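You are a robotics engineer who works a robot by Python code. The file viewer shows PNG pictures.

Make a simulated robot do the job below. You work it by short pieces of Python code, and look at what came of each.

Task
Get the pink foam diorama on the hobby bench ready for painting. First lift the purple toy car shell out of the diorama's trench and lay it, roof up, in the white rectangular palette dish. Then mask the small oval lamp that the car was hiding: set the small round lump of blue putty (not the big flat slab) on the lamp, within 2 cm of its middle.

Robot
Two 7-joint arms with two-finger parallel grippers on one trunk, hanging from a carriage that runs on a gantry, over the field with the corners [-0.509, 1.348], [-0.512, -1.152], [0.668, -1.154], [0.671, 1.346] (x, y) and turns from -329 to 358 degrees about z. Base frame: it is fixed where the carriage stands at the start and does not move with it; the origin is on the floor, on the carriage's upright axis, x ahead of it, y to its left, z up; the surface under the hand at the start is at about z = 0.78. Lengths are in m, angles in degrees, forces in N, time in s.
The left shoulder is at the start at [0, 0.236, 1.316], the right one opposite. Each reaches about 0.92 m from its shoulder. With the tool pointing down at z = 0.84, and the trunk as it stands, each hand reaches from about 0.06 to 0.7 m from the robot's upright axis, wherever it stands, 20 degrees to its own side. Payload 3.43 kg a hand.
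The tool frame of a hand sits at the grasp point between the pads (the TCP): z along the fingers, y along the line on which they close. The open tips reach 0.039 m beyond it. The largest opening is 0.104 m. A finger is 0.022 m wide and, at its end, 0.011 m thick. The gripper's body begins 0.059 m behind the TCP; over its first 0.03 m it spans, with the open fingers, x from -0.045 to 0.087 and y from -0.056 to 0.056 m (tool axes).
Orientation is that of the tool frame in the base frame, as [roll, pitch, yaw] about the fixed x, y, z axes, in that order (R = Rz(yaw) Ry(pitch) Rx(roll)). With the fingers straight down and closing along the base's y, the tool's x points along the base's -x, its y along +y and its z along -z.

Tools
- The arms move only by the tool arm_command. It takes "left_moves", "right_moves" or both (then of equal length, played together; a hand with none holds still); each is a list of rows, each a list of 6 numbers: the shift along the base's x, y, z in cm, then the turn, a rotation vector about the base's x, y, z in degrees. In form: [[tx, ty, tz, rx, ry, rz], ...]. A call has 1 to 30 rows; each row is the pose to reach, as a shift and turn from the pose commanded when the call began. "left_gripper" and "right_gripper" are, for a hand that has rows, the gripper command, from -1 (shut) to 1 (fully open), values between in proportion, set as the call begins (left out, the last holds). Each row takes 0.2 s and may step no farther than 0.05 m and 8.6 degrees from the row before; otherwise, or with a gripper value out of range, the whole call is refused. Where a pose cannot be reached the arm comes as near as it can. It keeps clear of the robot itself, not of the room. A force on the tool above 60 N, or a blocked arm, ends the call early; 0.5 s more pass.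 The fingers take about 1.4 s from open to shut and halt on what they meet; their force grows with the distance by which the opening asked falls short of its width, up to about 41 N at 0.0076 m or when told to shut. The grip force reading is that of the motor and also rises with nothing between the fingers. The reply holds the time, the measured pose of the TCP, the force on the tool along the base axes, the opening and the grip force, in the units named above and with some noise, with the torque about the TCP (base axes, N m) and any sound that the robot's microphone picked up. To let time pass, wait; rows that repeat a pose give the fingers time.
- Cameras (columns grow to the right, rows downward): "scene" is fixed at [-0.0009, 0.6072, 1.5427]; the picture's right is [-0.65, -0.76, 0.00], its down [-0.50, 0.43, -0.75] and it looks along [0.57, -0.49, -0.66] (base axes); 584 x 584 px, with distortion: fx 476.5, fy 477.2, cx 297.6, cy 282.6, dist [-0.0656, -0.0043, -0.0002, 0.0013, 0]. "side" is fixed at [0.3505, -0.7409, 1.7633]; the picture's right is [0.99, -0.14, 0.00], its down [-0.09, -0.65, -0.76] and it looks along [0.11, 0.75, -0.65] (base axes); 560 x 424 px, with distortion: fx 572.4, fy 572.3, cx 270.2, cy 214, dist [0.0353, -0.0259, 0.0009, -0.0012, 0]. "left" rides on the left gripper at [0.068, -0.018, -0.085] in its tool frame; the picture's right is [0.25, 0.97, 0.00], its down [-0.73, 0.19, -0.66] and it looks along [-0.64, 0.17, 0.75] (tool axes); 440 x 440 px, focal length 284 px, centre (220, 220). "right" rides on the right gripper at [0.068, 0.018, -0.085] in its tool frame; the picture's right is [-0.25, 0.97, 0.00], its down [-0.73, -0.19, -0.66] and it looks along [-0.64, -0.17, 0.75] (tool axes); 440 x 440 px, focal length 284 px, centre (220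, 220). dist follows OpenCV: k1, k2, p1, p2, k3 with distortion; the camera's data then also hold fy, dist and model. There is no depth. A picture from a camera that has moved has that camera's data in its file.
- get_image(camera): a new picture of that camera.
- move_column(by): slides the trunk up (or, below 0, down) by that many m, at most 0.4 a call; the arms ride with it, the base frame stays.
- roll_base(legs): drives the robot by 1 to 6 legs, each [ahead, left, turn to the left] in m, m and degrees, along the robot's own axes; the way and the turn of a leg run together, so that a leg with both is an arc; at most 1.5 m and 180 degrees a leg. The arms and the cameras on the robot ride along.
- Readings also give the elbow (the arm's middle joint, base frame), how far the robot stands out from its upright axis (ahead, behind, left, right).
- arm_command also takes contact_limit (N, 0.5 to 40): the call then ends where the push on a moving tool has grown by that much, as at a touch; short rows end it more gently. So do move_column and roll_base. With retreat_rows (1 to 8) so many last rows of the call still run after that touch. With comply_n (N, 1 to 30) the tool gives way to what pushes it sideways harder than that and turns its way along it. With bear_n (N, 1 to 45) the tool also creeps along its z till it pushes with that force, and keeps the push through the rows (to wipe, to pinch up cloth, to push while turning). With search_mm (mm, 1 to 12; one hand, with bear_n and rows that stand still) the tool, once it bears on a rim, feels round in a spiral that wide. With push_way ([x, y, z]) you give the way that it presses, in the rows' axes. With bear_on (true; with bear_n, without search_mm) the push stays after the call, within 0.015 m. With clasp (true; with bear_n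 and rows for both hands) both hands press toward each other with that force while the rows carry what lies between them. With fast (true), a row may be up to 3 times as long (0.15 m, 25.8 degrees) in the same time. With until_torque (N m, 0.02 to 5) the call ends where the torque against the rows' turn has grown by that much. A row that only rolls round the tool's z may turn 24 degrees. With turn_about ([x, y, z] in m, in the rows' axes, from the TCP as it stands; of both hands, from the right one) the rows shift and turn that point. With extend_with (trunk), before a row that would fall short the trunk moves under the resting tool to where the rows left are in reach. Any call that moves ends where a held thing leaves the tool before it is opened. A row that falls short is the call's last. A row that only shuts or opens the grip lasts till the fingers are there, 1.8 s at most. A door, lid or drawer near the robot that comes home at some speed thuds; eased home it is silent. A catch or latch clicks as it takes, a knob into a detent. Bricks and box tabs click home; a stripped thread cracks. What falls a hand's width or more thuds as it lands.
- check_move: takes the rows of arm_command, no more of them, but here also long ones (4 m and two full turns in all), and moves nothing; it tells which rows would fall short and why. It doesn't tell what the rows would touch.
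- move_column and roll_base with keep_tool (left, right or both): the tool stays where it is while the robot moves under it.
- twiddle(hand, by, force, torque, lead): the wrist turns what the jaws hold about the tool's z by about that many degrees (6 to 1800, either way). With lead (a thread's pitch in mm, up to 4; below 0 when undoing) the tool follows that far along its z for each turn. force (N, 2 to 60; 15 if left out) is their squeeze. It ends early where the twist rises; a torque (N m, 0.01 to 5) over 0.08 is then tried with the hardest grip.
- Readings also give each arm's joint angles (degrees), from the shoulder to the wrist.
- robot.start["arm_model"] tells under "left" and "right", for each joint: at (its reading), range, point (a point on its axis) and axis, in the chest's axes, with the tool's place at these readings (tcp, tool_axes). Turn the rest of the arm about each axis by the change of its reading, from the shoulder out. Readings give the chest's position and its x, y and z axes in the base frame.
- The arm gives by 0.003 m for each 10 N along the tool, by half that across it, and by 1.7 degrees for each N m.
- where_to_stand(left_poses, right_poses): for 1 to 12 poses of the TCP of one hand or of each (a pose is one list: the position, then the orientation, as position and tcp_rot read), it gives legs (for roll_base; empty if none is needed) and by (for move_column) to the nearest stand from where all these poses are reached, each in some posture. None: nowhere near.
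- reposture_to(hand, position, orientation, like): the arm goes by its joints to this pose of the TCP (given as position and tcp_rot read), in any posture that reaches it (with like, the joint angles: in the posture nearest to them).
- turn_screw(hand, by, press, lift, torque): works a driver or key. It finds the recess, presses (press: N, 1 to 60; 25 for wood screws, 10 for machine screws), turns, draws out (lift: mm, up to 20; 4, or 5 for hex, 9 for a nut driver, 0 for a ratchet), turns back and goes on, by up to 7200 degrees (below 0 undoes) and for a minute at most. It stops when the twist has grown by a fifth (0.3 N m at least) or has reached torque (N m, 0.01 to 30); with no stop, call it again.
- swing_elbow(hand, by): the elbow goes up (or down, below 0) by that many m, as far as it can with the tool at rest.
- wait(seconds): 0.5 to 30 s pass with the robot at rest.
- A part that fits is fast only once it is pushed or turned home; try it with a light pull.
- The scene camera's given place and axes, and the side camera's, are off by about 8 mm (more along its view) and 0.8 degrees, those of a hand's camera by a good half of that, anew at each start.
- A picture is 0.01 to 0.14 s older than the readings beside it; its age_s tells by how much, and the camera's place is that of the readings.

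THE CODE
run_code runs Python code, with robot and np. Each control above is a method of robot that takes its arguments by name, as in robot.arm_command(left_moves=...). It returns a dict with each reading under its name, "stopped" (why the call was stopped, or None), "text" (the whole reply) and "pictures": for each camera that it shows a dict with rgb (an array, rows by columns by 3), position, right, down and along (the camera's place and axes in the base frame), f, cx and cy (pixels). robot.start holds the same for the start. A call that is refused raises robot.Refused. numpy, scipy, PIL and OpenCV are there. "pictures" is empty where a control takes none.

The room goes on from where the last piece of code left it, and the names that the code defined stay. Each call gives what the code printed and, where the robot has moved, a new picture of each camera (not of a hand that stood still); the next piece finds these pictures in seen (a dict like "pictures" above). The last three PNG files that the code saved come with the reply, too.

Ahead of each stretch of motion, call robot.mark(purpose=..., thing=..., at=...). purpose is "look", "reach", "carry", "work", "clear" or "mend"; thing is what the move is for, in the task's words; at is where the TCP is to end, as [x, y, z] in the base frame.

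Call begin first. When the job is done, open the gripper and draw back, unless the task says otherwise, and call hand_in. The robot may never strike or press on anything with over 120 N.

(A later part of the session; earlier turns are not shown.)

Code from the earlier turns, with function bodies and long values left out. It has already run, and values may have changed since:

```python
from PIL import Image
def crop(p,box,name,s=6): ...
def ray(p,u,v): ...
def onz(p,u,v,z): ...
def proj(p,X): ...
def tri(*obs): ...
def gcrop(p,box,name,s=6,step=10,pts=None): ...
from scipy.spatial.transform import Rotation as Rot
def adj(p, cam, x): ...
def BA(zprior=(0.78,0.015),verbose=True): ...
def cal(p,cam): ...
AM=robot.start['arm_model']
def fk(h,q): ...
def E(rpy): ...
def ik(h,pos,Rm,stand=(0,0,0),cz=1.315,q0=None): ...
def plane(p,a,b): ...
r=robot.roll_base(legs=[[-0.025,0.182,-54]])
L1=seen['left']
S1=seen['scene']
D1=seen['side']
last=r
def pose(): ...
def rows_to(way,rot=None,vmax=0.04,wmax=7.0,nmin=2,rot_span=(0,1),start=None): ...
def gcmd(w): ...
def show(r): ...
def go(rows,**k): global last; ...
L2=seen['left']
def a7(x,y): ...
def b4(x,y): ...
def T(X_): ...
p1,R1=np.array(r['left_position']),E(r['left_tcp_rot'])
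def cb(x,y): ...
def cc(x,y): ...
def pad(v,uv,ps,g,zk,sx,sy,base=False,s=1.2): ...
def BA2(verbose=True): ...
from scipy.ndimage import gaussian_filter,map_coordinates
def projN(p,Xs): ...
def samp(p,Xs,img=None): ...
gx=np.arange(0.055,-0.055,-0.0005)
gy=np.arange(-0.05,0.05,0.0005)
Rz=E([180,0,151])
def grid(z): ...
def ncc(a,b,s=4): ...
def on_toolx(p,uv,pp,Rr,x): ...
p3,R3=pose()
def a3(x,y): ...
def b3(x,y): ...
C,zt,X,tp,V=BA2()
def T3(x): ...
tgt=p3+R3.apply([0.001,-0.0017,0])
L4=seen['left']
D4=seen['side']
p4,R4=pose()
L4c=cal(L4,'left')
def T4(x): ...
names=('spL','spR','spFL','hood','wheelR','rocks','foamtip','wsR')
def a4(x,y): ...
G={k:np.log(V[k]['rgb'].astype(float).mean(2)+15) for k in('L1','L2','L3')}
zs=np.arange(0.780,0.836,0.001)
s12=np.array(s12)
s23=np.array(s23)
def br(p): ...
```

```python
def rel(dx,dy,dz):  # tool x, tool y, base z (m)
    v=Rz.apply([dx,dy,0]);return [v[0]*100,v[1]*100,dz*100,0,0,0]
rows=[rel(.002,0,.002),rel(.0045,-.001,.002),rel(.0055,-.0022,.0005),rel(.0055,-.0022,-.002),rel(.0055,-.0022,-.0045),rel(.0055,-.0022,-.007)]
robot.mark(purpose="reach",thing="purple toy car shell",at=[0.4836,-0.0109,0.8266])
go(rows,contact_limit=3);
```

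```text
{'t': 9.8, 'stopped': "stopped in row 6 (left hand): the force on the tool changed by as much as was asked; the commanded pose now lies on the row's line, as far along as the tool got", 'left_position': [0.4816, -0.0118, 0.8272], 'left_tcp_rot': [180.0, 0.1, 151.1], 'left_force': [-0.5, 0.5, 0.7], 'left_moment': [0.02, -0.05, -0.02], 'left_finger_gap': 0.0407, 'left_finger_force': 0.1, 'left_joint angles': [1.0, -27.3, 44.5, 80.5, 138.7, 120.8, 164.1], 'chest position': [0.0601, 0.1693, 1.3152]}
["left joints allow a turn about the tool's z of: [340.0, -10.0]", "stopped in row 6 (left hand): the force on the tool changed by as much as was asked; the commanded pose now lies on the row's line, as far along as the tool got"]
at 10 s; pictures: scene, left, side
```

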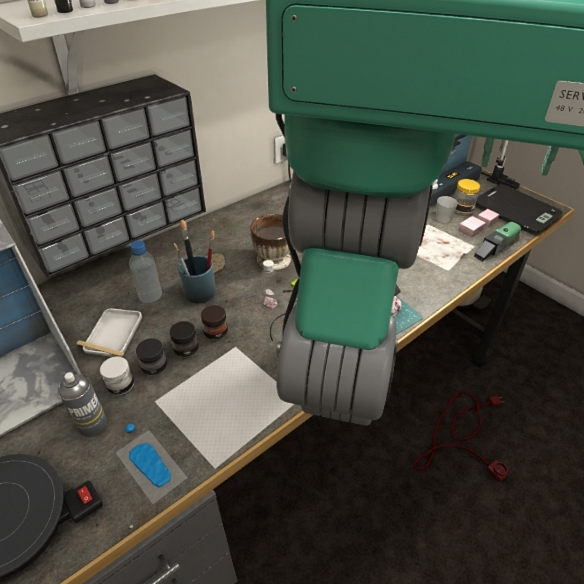

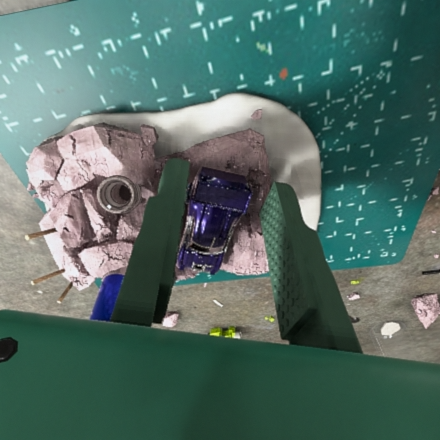

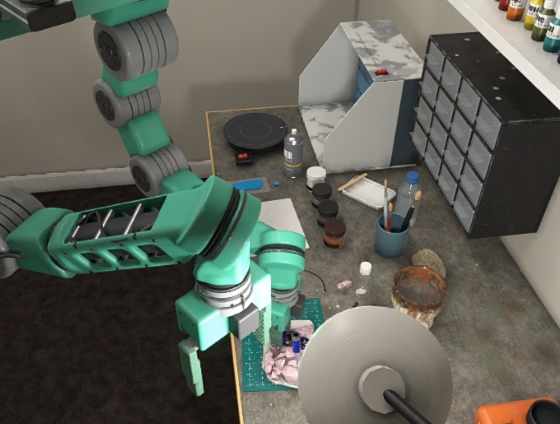

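```python
L5=seen['left'];D5=seen['side'];p5,R5=pose();L5c=cal(L5,'left')
sh=Rz.apply([-0.002,-0.0057,0])
def T5(x):return R5.inv().apply(np.array(x)-p5)
gcrop(br(L5),(90,110,310,300),'a.png',6,10,pts=[proj(L5c,X[n]+sh)-0.5 for n in names])
for n in names:print(n,T5(X[n]+sh))
```

```text
spL [0.0047 0.0102 0.0185]
spR [ 0.0049 -0.0151  0.0193]
spFL [-0.0066  0.0093  0.0163]
hood [-0.0564 -0.003   0.0209]
wheelR [-0.009  -0.0178  0.0266]
rocks [-0.0087 -0.0359  0.0213]
foamtip [0.025  0.0052 0.0425]
wsR [-0.0322 -0.0107  0.0172]
at 10 s; pictures: a.png
```

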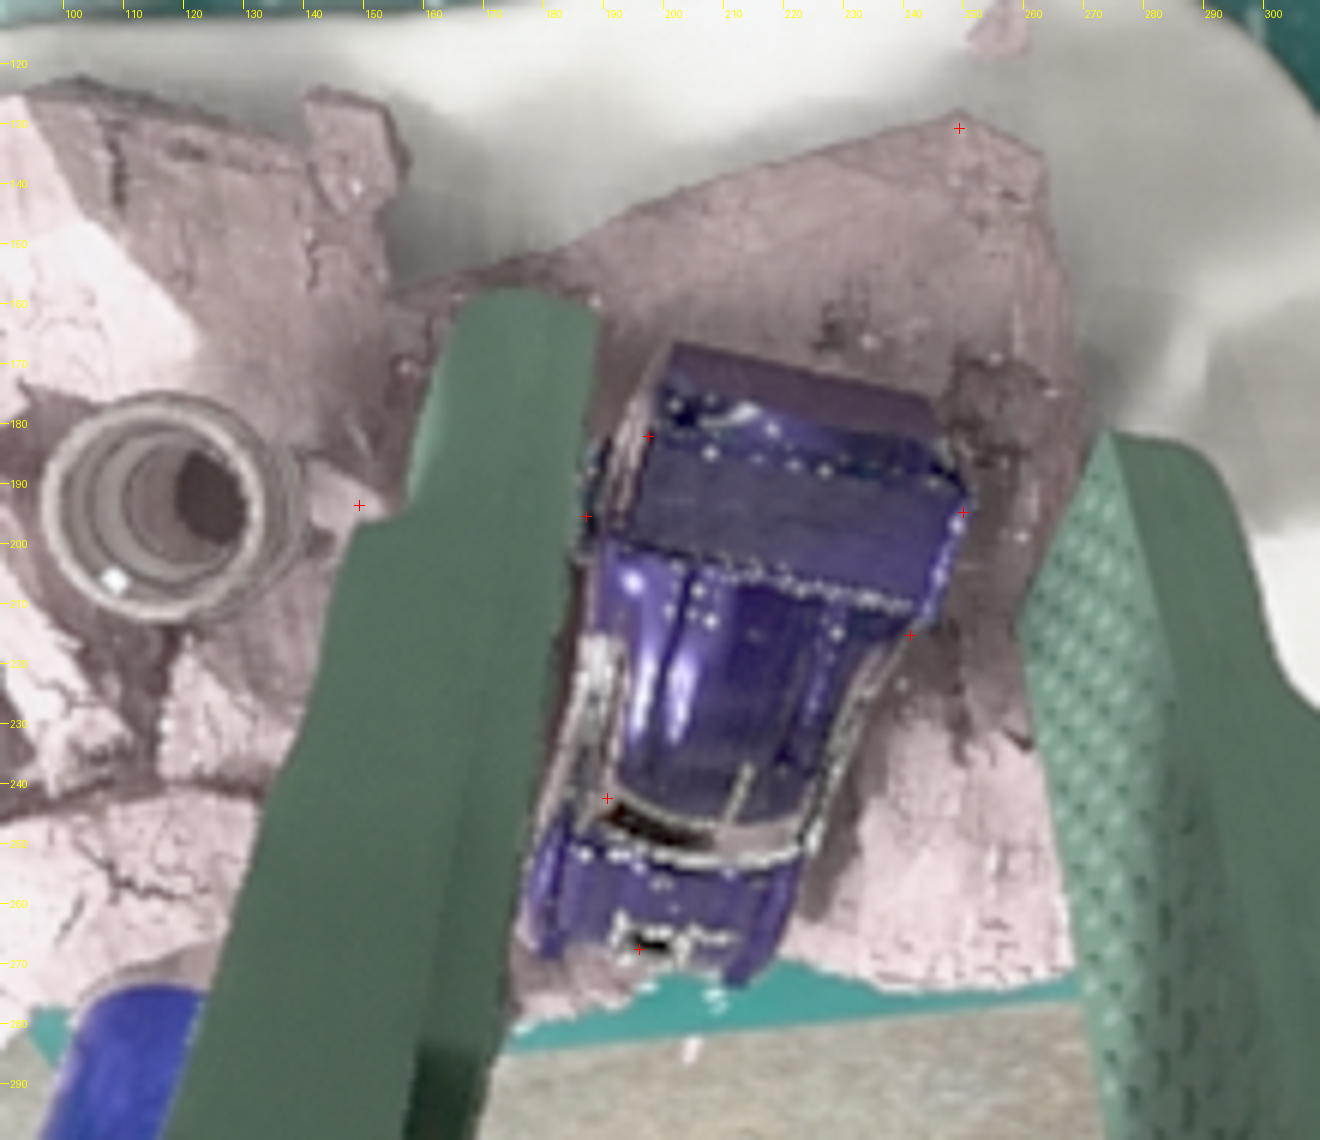

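```python
robot.mark(purpose="reach",thing="purple toy car shell",at=[0.4807,-0.0134,0.8265])
go([rel(0,-.0006,0),rel(0,-.0014,-.0004),rel(0,-.002,-.0008),rel(0,-.002,-.0008)],left_gripper=gcmd(0.0235));
```

```text
{'t': 11.6, 'stopped': None, 'left_position': [0.4808, -0.0122, 0.8254], 'left_tcp_rot': [180.0, 0.1, 150.9], 'left_force': [-1.6, 0.2, -0.5], 'left_moment': [0.04, 0.01, 0.01], 'left_finger_gap': 0.0312, 'left_finger_force': 27.9, 'left_joint angles': [0.7, -27.1, 44.3, 80.4, 138.7, 120.6, 164.3], 'chest position': [0.0601, 0.1692, 1.3152]}
["left joints allow a turn about the tool's z of: [340.0, -10.0]"]
at 12 s; pictures: scene, left, side
```

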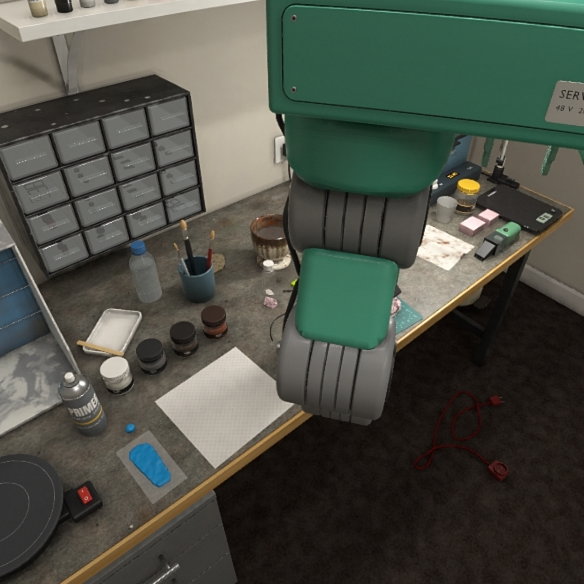

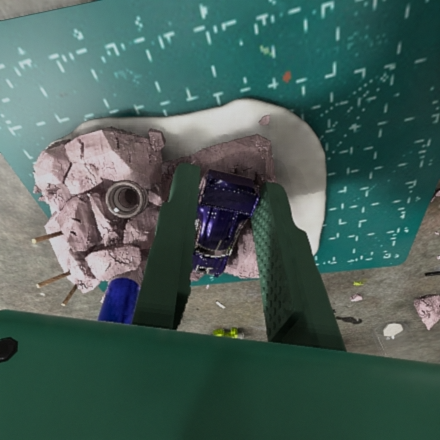

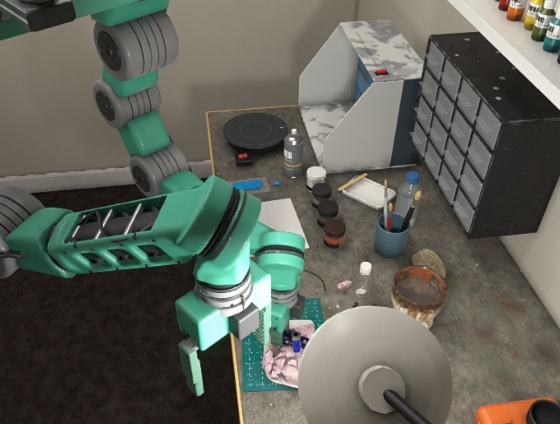

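```python
L6=seen['left'];p6,R6=pose()
gcrop(br(L6),(130,130,310,300),'a.png',6,10)
robot.mark(purpose="carry",thing="purple toy car shell",at=[0.481,-0.012,0.885])
go([[0,0,z,0,0,0] for z in(0.3,0.9,1.8,3.0,4.5,6.0)]);
```

```text
{'t': 13.3, 'stopped': None, 'left_position': [0.4807, -0.0142, 0.8861], 'left_tcp_rot': [179.9, -0.3, 151.0], 'left_force': [-0.1, 0.8, -0.3], 'left_moment': [0.05, -0.06, 0.02], 'left_finger_gap': 0.0312, 'left_finger_force': 28.4, 'left_joint angles': [0.6, -29.4, 51.8, 82.8, 130.7, 133.5, 156.3], 'chest position': [0.0601, 0.1693, 1.3152]}
["left joints allow a turn about the tool's z of: [340.0, -20.0]"]
at 13 s; pictures: scene, left, side, a.png
```

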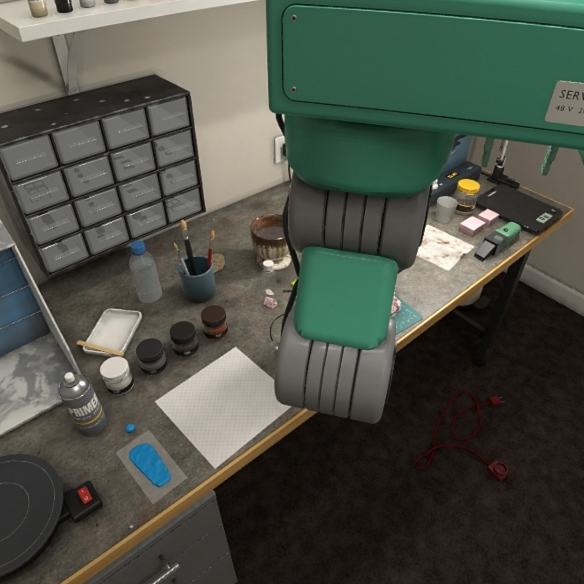

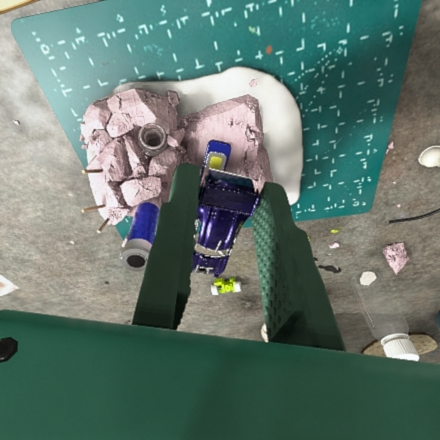

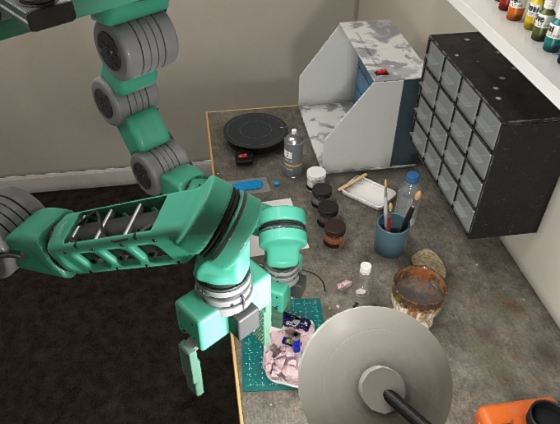

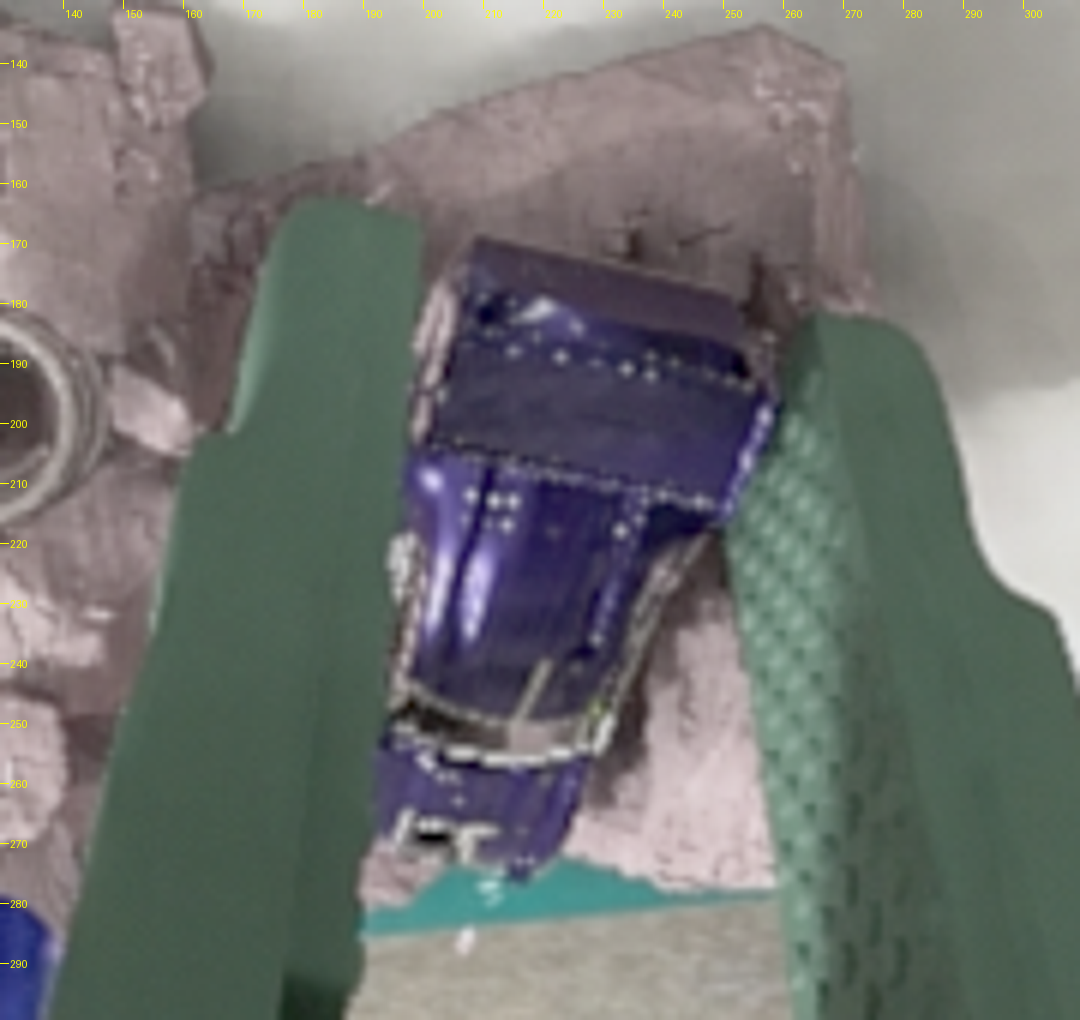

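```python
L7=seen['left'];D7=seen['side'];p7,R7=pose()
gcrop(L7,(160,110,290,290),'a.png',7,10)
gcrop(D7,(255,295,325,375),'b.png',13,10)
V['S1']=cal(S1,'scene')
def s6(x,y):return(60+x/6,220+y/6)
dc={}
dc['far+']=tri((V['S1'],*s6(280,527)),(V['L'],90+343/5,170+662/5),(V['D2'],250+733/5,140+262/5))
dc['far-']=tri((V['S1'],*s6(500,548)),(V['L'],90+222/5,170+550/5),(V['D2'],250+645/5,140+342/5))
dc['near+']=tri((V['S1'],*s6(128,782)),(V['L'],90+595/5,170+574/5))
for k in dc:print(k,dc[k])
for z in(0.792,):
    print([onz(V['S1'],*s6(*uv),z) for uv in[(280,527),(500,548),(128,782),(372,812)]])
    print([onz(V['L'],90+x/5,170+y/5,z) for x,y in[(343,662),(222,550),(595,574),(465,440)]])
print('stick',tri((V['S1'],*s6(105,735)),(V['L'],90+574/5,170+615/5)),tri((V['S1'],*s6(380,805)),(V['L'],90+476/5,170+452/5)))
print(X['bcap'],X['noz'],X['wjar'],X['putty'])
print('brush tips',tri((V['S1'],*s6(688,140)),(V['D'],250+679/5,140+197/5)),tri((V['S1'],*s6(917,65)),(V['D'],250+703/5,140+315/5)))
gcrop(D7,(325,155,425,235),'c.png',10,10)
```

```text
far+ (array([0.871 , 0.4239, 0.7954]), [0.0006, 0.0005, 0.0011])
far- (array([0.8046, 0.3653, 0.7952]), [0.0019, 0.0014, 0.0012])
near+ (array([0.7889, 0.5189, 0.7905]), [0.001, 0.001])
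[array([0.8759, 0.4231, 0.792 ]), array([0.8106, 0.3631, 0.792 ]), array([0.7886, 0.5186, 0.792 ]), array([0.7206, 0.4577, 0.792 ])]
[array([0.8771, 0.4243, 0.792 ]), array([0.8079, 0.3662, 0.792 ]), array([0.7854, 0.5187, 0.792 ]), array([0.7158, 0.451 , 0.792 ])]
stick (array([0.8145, 0.5165, 0.793 ]), [0.0002, 0.0002]) (array([0.7161, 0.4555, 0.7973]), [0.0005, 0.0005])
[0.8582 0.3208 0.9321] [0.6117 0.5704 0.9225] [0.6599 0.4906 0.8361] [0.5558 0.5208 0.786 ]
brush tips (array([0.7715, 0.2732, 0.9617]), [0.0003, 0.0003]) (array([0.7567, 0.1884, 0.9622]), [0.0002, 0.0002])
at 13 s; pictures: a.png, b.png, c.png
```

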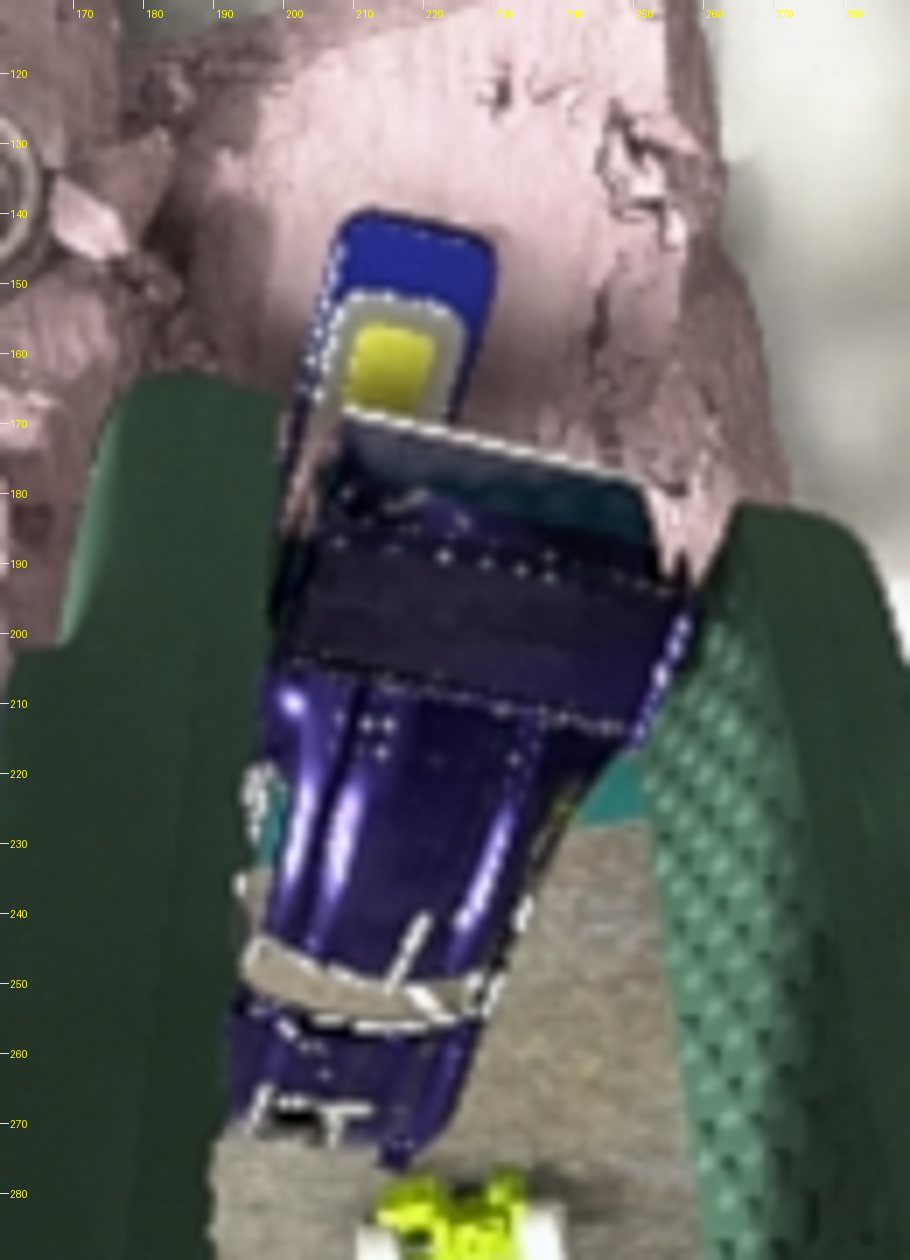

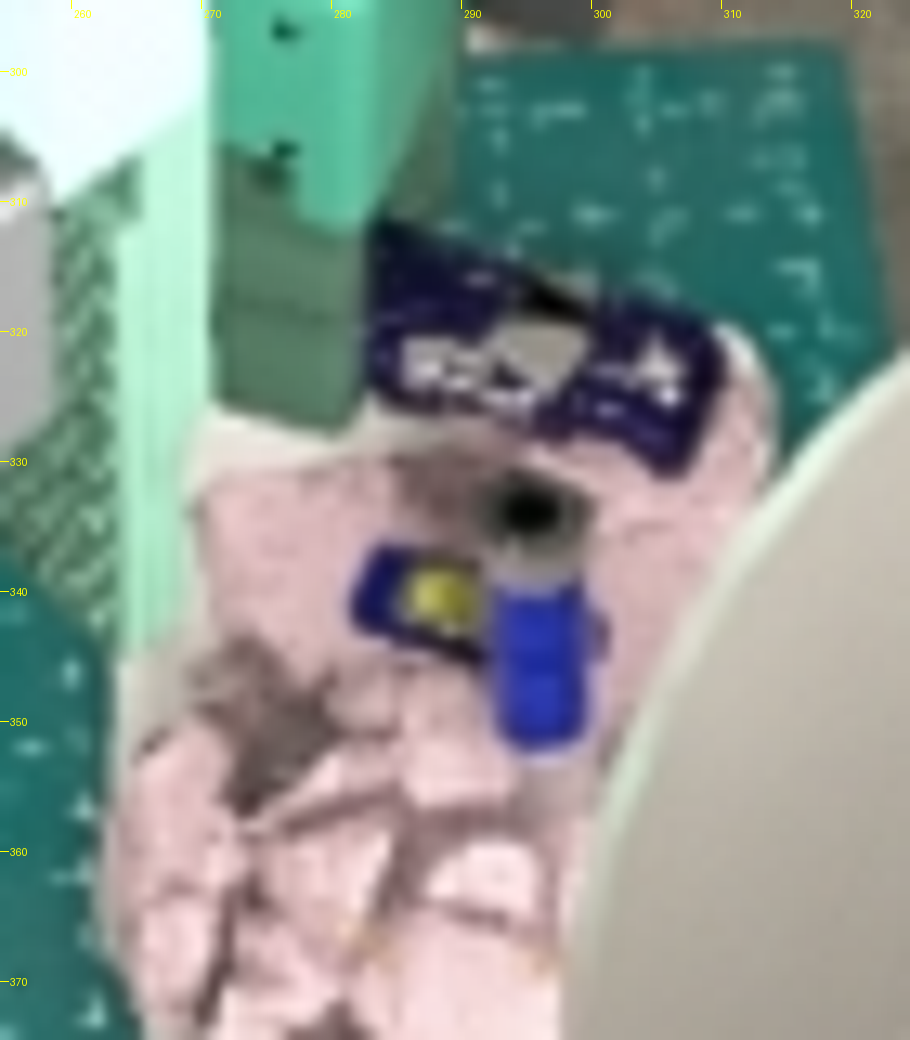

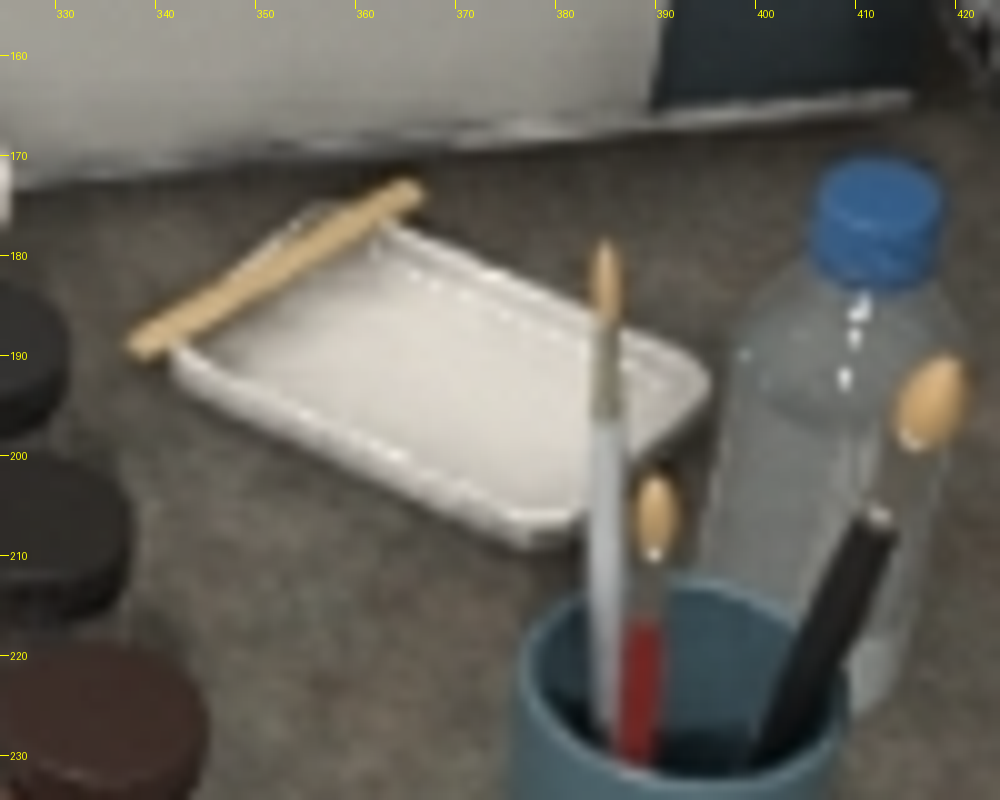

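```python
stand=(0.0601,0.1693,-55.3)
def axes(h,q,stand):
    m=AM[h];Tm=np.eye(3);out=[]
    for i in range(7):
        a=np.array(m['axis'][i],float);a/=np.linalg.norm(a);out.append(Tm@a)
        Tm=Tm@Rot.from_rotvec(a*np.radians(q[i]-m['at'][i])).as_matrix()
    return Rot.from_euler('z',stand[2],degrees=True).apply(np.array(out))
q7=last['left_joint angles']
q,e,er,J=ik('left',[0.783,0.455,0.815],E([180,0,135]),stand,q0=q7);print(q,e,er,J[5],axes('left',q,stand)[4:6])
q,e,er,J=ik('left',p7,R7,stand,q0=q7);print(q,e,er,J[5],axes('left',q7,stand)[4:6])
Dk=cal(D7,'side');w=J[5]
gcrop(D7,(230,180,340,290),'a.png',8,10,pts=[proj(Dk,w),proj(Dk,w+[0.05,0,0]),proj(Dk,w+[-0.05,0,0]),proj(Dk,w+[0,0,0.05])])
w1=p1+[0,0,0.2145];print(axes('left',r['left_joint angles'],stand)[4:6])
gcrop(D1,(310,50,420,160),'b.png',8,10,pts=[proj(Dk,w1),proj(Dk,w1+[0.05,0,0]),proj(Dk,w1+[-0.05,0,0]),proj(Dk,w1+[0,0,0.05])])
gcrop(D7,(290,10,440,190),'c.png',6,10)
def ony(p,u,v,y):
    o,d=ray(p,u,v);return o+d*(y-o[1])/d[1]
print([ony(Dk,u,v,0.552) for u,v in[(323,173),(323,143),(372,83),(420,80),(415,165)]])
```

```text
[ 71.  12.  33.  45. 145. 109.  84.] 0.0 0.0 [0.783  0.4551 1.0295] [[-0.9627 -0.2706 -0.    ]
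 [-0.6735  0.5475  0.4966]]
[  1. -29.  52.  82. 131. 133. 156.] 0.0 0.0 [ 0.4814 -0.015   1.1006] [[-0.5576  0.7876 -0.2622]
 [ 0.0825  0.8608  0.5023]]
[[-0.7846  0.405  -0.4695]
 [-0.6319  0.5915  0.5008]]
[array([0.6948, 0.552 , 0.7849]), array([0.6886, 0.552 , 0.8878]), array([0.8066, 0.552 , 1.0598]), array([0.935 , 0.552 , 1.0584]), array([0.9685, 0.552 , 0.7845])]
at 13 s; pictures: a.png, b.png, c.png
```

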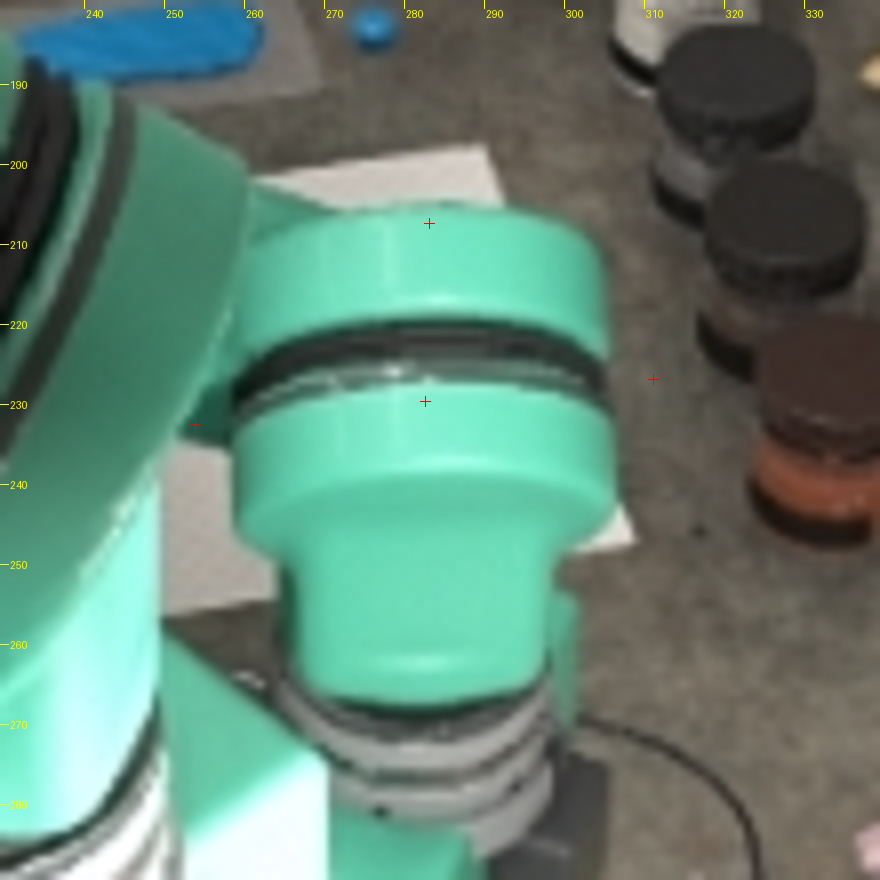

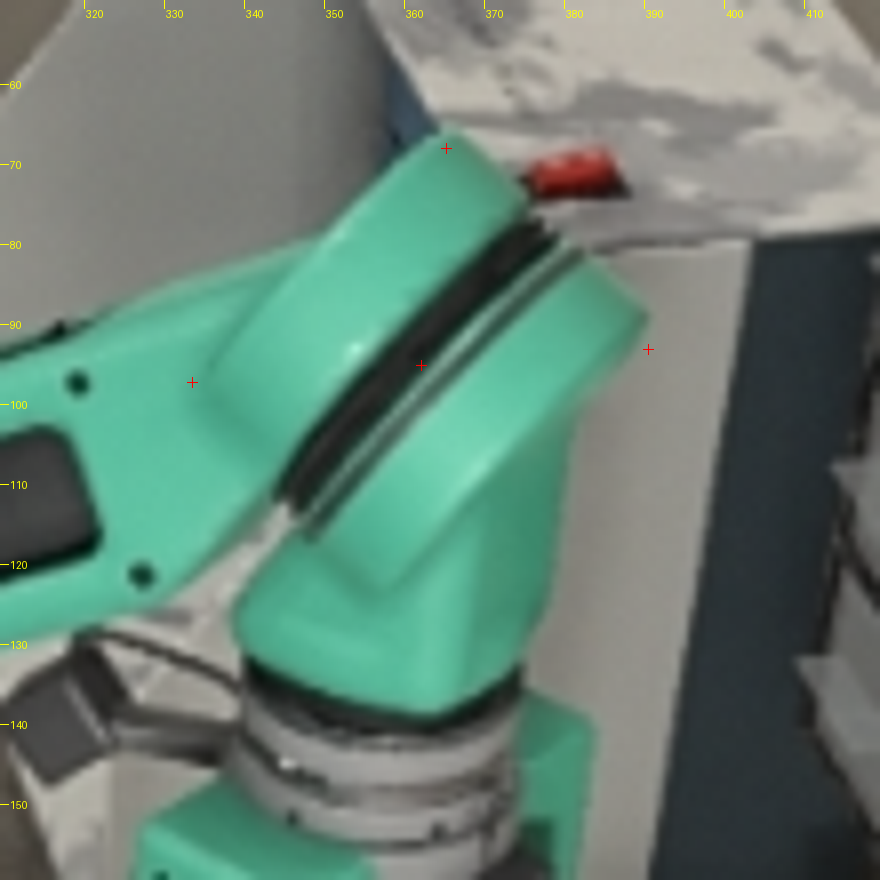

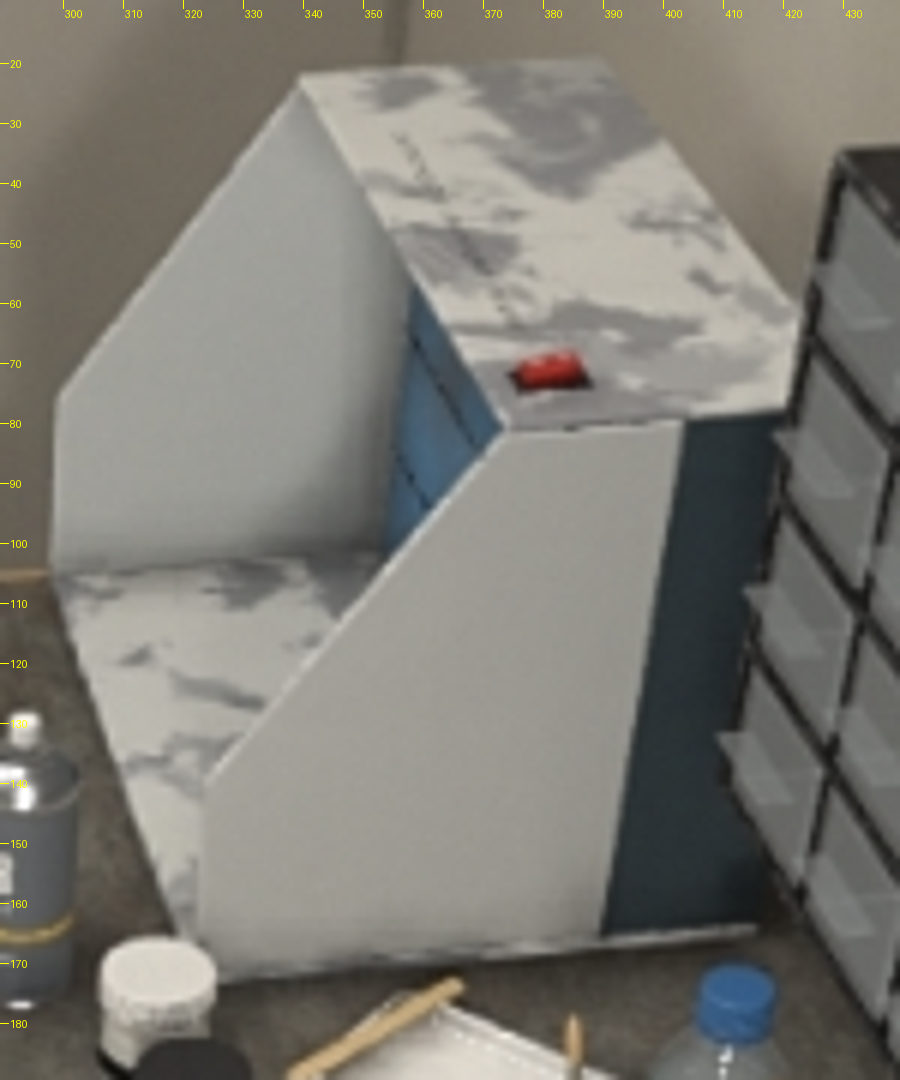

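```python
rows=rows_to([[0.50,0.03,0.935],[0.58,0.23,0.94],[0.70,0.43,0.925],[0.783,0.455,0.895],[0.783,0.455,0.86]],E([180,0,134]),vmax=0.042)
print(len(rows),robot.check_move(left_moves=rows)['text'])
robot.mark(purpose="carry",thing="purple toy car shell",at=[0.783,0.455,0.813])
go(rows);
```

```text
19 every row is in reach
{'t': 17.5, 'stopped': None, 'left_position': [0.7837, 0.4545, 0.861], 'left_tcp_rot': [-179.9, 0.1, 133.9], 'left_force': [0.5, -0.5, -1.0], 'left_moment': [-0.01, -0.01, -0.01], 'left_finger_gap': 0.0312, 'left_finger_force': 27.9, 'left_joint angles': [71.3, 7.6, 42.9, 43.8, 141.6, 115.7, 79.5], 'chest position': [0.0622, 0.1695, 1.3192]}
["left joints allow a turn about the tool's z of: [260.0, -90.0]"]
at 17 s; pictures: scene, left, side
```

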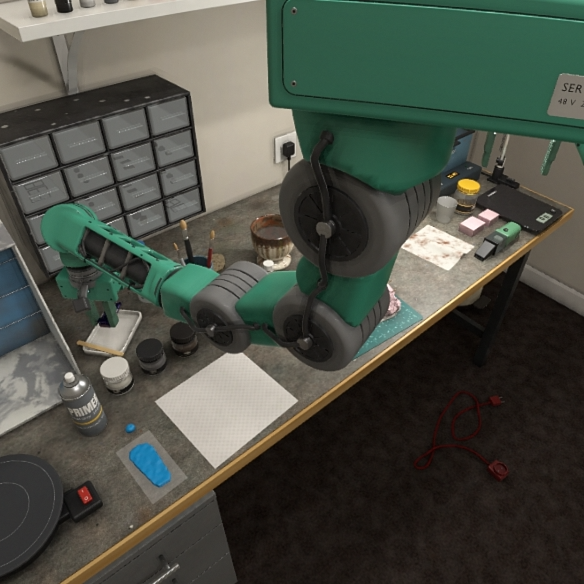

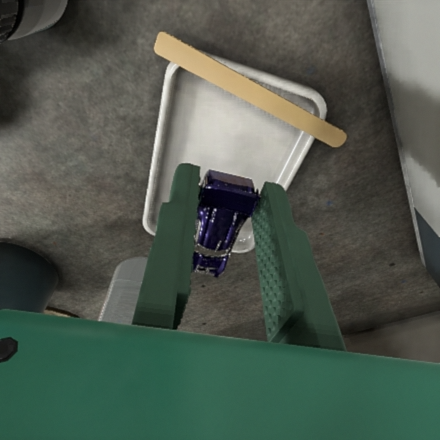

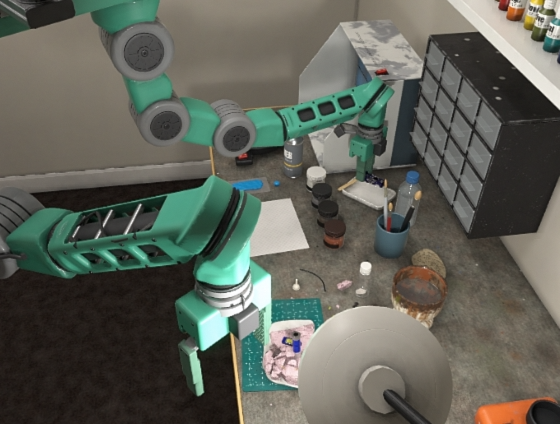

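```python
L8=seen['left'];D8=seen['side'];S8=seen['scene'];p8,R8=pose();L8c=cal(L8,'left')
def T8(x):return R8.inv().apply(np.array(x)-p8)
for n,uv in dict(farR=(145,228),farR2=(152,237),farL=(250,251),nearL=(326,105),nearR=(166,68),sideR=(152,160),sideL=(297,170),stick_in1=(170,62),stick_in2=(325,143),stickE1=(158,42),stickE2=(345,140)).items():
    x=onz(L8c,*uv,0.794);print(n,x,T8(x))
gcrop(L8,(130,20,360,290),'a.png',4,20)
gcrop(D8,(255,305,325,385),'b.png',13,10)
```

```text
farR [0.8056 0.3712 0.794 ] [-0.0751 -0.0419  0.0672]
farR2 [0.8156 0.3695 0.794 ] [-0.0832 -0.0358  0.0672]
farL [0.869  0.4266 0.794 ] [-0.0792  0.0422  0.0671]
nearL [0.7873 0.5145 0.794 ] [0.0409 0.0443 0.0669]
nearR [0.7282 0.4517 0.794 ] [ 0.0366 -0.0418  0.067 ]
sideR [0.7643 0.4125 0.794 ] [-0.0167 -0.043   0.0671]
sideL [0.8175 0.4864 0.794 ] [-0.0004  0.0466  0.0669]
stick_in1 [0.7271 0.4551 0.794 ] [ 0.0398 -0.0403  0.067 ]
stick_in2 [0.8087 0.5073 0.794 ] [0.0208 0.0547 0.0669]
stickE1 [0.7174 0.4554 0.794 ] [ 0.0467 -0.047   0.067 ]
stickE2 [0.813  0.5179 0.794 ] [0.0255 0.0652 0.0668]
at 17 s; pictures: a.png, b.png
```

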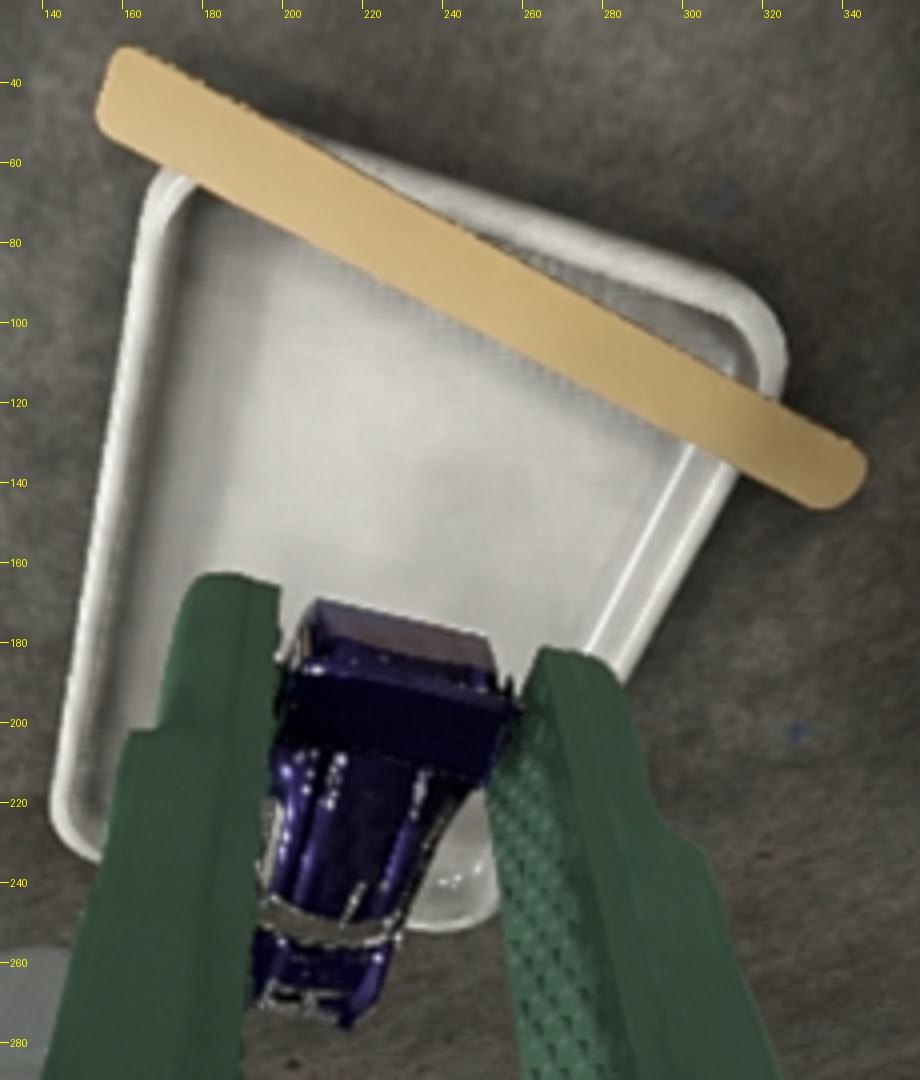

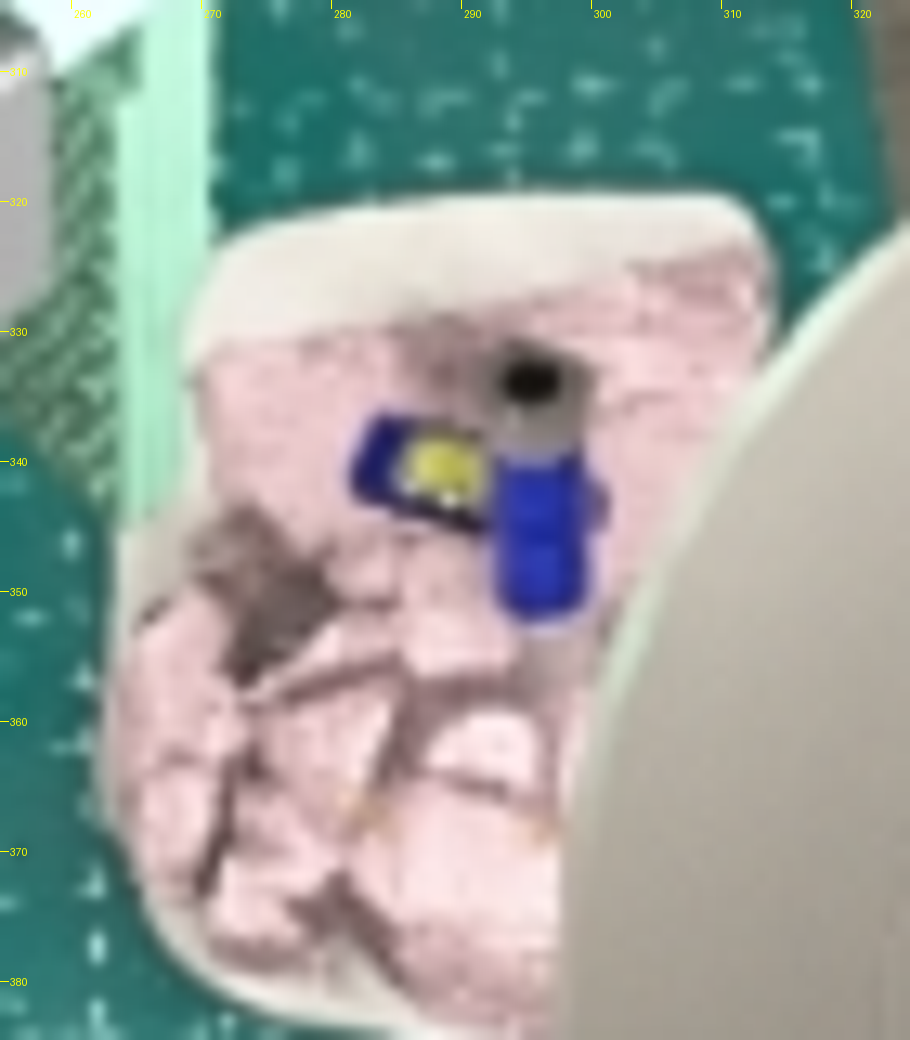

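```python
d=R8.apply([0.002,0.0015,0])*100
zs_=[1.0,2.0,3.0,3.7,4.1,4.4,4.65,4.9,5.1,5.3]
rows=[[d[0]*min(1,z/2),d[1]*min(1,z/2),-z,0,0,0] for z in zs_]
robot.mark(purpose="carry",thing="purple toy car shell",at=[0.783,0.457,0.813])
go(rows,contact_limit=2.5);
```

```text
{'t': 20.1, 'stopped': "stopped in row 7 (left hand): the force on the tool changed by as much as was asked; the commanded pose now lies on the row's line, as far along as the tool got", 'left_position': [0.784, 0.4582, 0.817], 'left_tcp_rot': [-179.8, 0.2, 134.1], 'left_force': [0.0, -0.7, 0.0], 'left_moment': [0.04, -0.04, 0.02], 'left_finger_gap': 0.0312, 'left_finger_force': 28.1, 'left_joint angles': [71.6, 11.0, 36.3, 41.3, 145.8, 107.5, 83.3], 'chest position': [0.0622, 0.1695, 1.3191]}
["left joints allow a turn about the tool's z of: [260.0, -90.0]", "stopped in row 7 (left hand): the force on the tool changed by as much as was asked; the commanded pose now lies on the row's line, as far along as the tool got"]
at 20 s; pictures: scene, left, side
```

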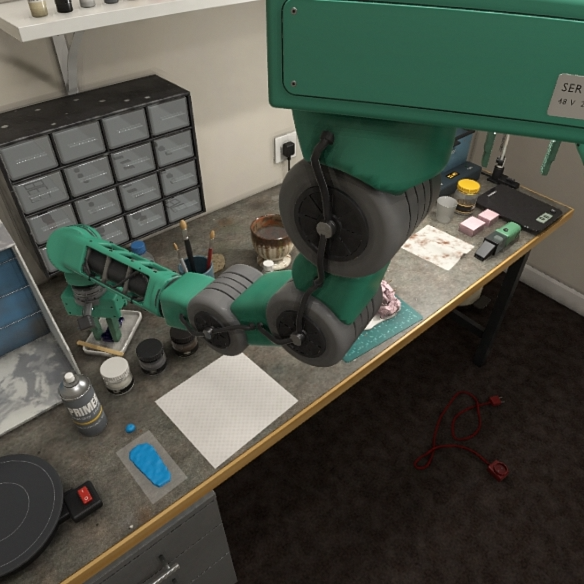

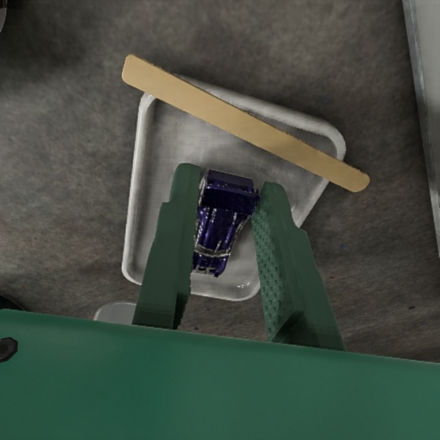

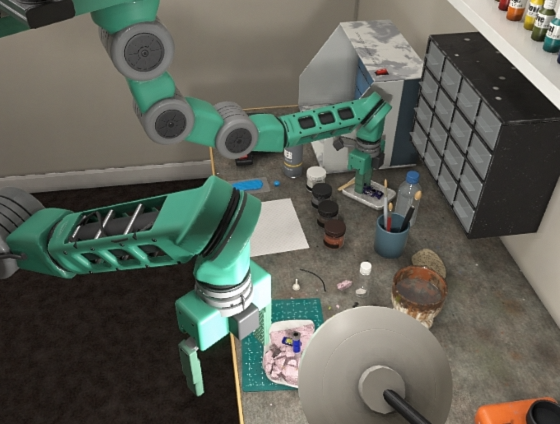

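```python
robot.mark(purpose="clear",thing="purple toy car shell",at=[0.784,0.458,0.88])
go([[0,0,0,0,0,0]],left_gripper=gcmd(0.043))
assert last['left_finger_gap']>0.038
Rp=E([180,0,182])*Rot.from_euler('y',-12,degrees=True)
zp=Rp.apply([0,0,1]);print(zp)
hov=np.array([0.5558,0.5208,0.784])-zp*(0.023+0.05);print(hov)
p,_=pose()
rows=rows_to([[p[0],p[1],0.86],[p[0]-0.01,p[1],0.905],[0.60,0.47,0.91],hov-zp*0.035,hov],Rp,vmax=0.04,rot_span=(0.15,0.9))
print(len(rows),np.array(rows)[:4],robot.check_move(left_moves=rows)['text'])
robot.mark(purpose="reach",thing="small round lump of blue putty",at=[0.551,0.521,0.806])
go(rows);
```

```text
{'t': 21.1, 'stopped': None, 'left_position': [0.785, 0.4585, 0.8171], 'left_tcp_rot': [-179.9, 0.1, 133.9], 'left_force': [0.9, 0.8, 0.1], 'left_moment': [-0.03, 0.01, -0.02], 'left_finger_gap': 0.0433, 'left_finger_force': 0.0, 'left_joint angles': [71.6, 10.8, 36.4, 41.4, 145.8, 107.6, 83.3], 'chest position': [0.0622, 0.1695, 1.3191]}
["left joints allow a turn about the tool's z of: [260.0, -90.0]"]
[ 0.2078  0.0073 -0.9781]
[0.5406 0.5203 0.8554]
12 [[-0.004  0.     1.975 -0.    -0.     0.   ]
 [-0.148  0.     4.51  -0.    -0.     0.   ]
 [-0.98   0.02   7.315 -0.347 -0.879  3.695]
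 [-4.039  0.205  8.517 -0.901 -2.28   9.587]] every row is in reach
{'t': 23.9, 'stopped': None, 'left_position': [0.5371, 0.5176, 0.8529], 'left_tcp_rot': [179.9, 12.1, -178.1], 'left_force': [0.1, -0.5, -0.1], 'left_moment': [-0.01, -0.01, -0.01], 'left_finger_gap': 0.0433, 'left_finger_force': 0.1, 'left_joint angles': [97.2, -41.7, 45.4, 95.5, 152.5, 109.3, 105.6], 'chest position': [0.0622, 0.1694, 1.3191]}
["left joints allow a turn about the tool's z of: [280.0, -60.0]"]
at 24 s; pictures: scene, left, side
```

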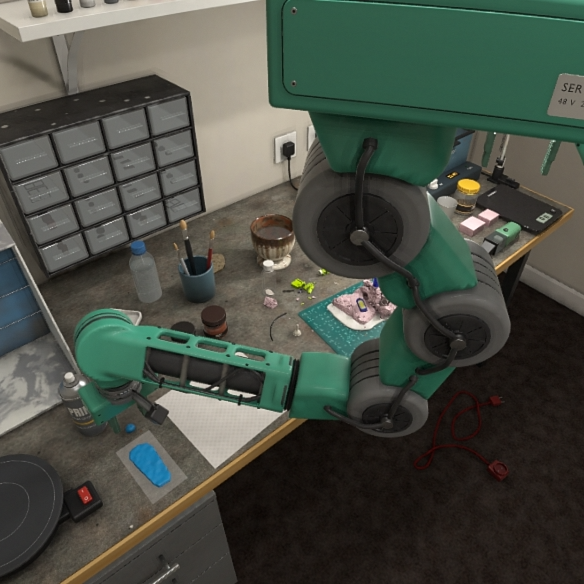

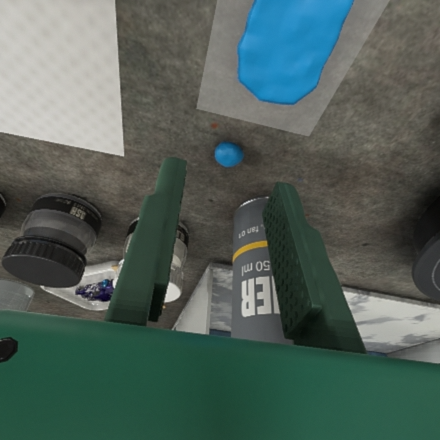

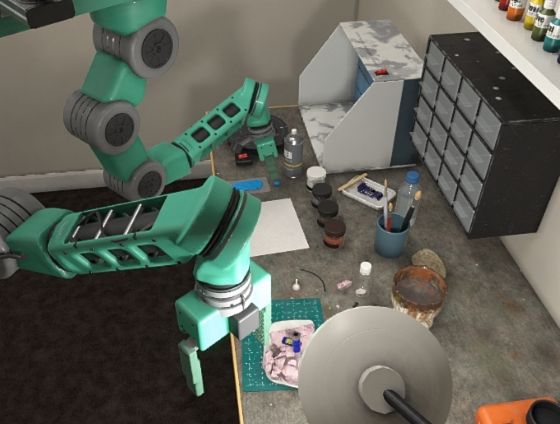

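```python
L9=seen['left'];D9=seen['side'];S9=seen['scene'];p9,R9=pose();L9c=cal(L9,'left')
gcrop(L9,(110,90,330,210),'a.png',6,10)
im1=Image.fromarray(L9['rgb']).crop((35,255,135,320)).resize((900,585),Image.BICUBIC)
im2=Image.fromarray(D9['rgb']).crop((335,165,405,215)).resize((819,585),Image.BICUBIC)
im=Image.new('RGB',(1719,585));im.paste(im1,(0,0));im.paste(im2,(900,0));im.save('b.png')
gcrop(S9,(325,270,405,340),'c.png',13,10)
for n in('putty','W1','W2','C'):print(n,proj(L9c,X[n]))
```

```text
putty [227.0446 151.849 ]
W1 [196.5519 104.3522]
W2 [309.0859 132.2355]
C [122.677  153.3771]
at 24 s; pictures: a.png, b.png, c.png
```

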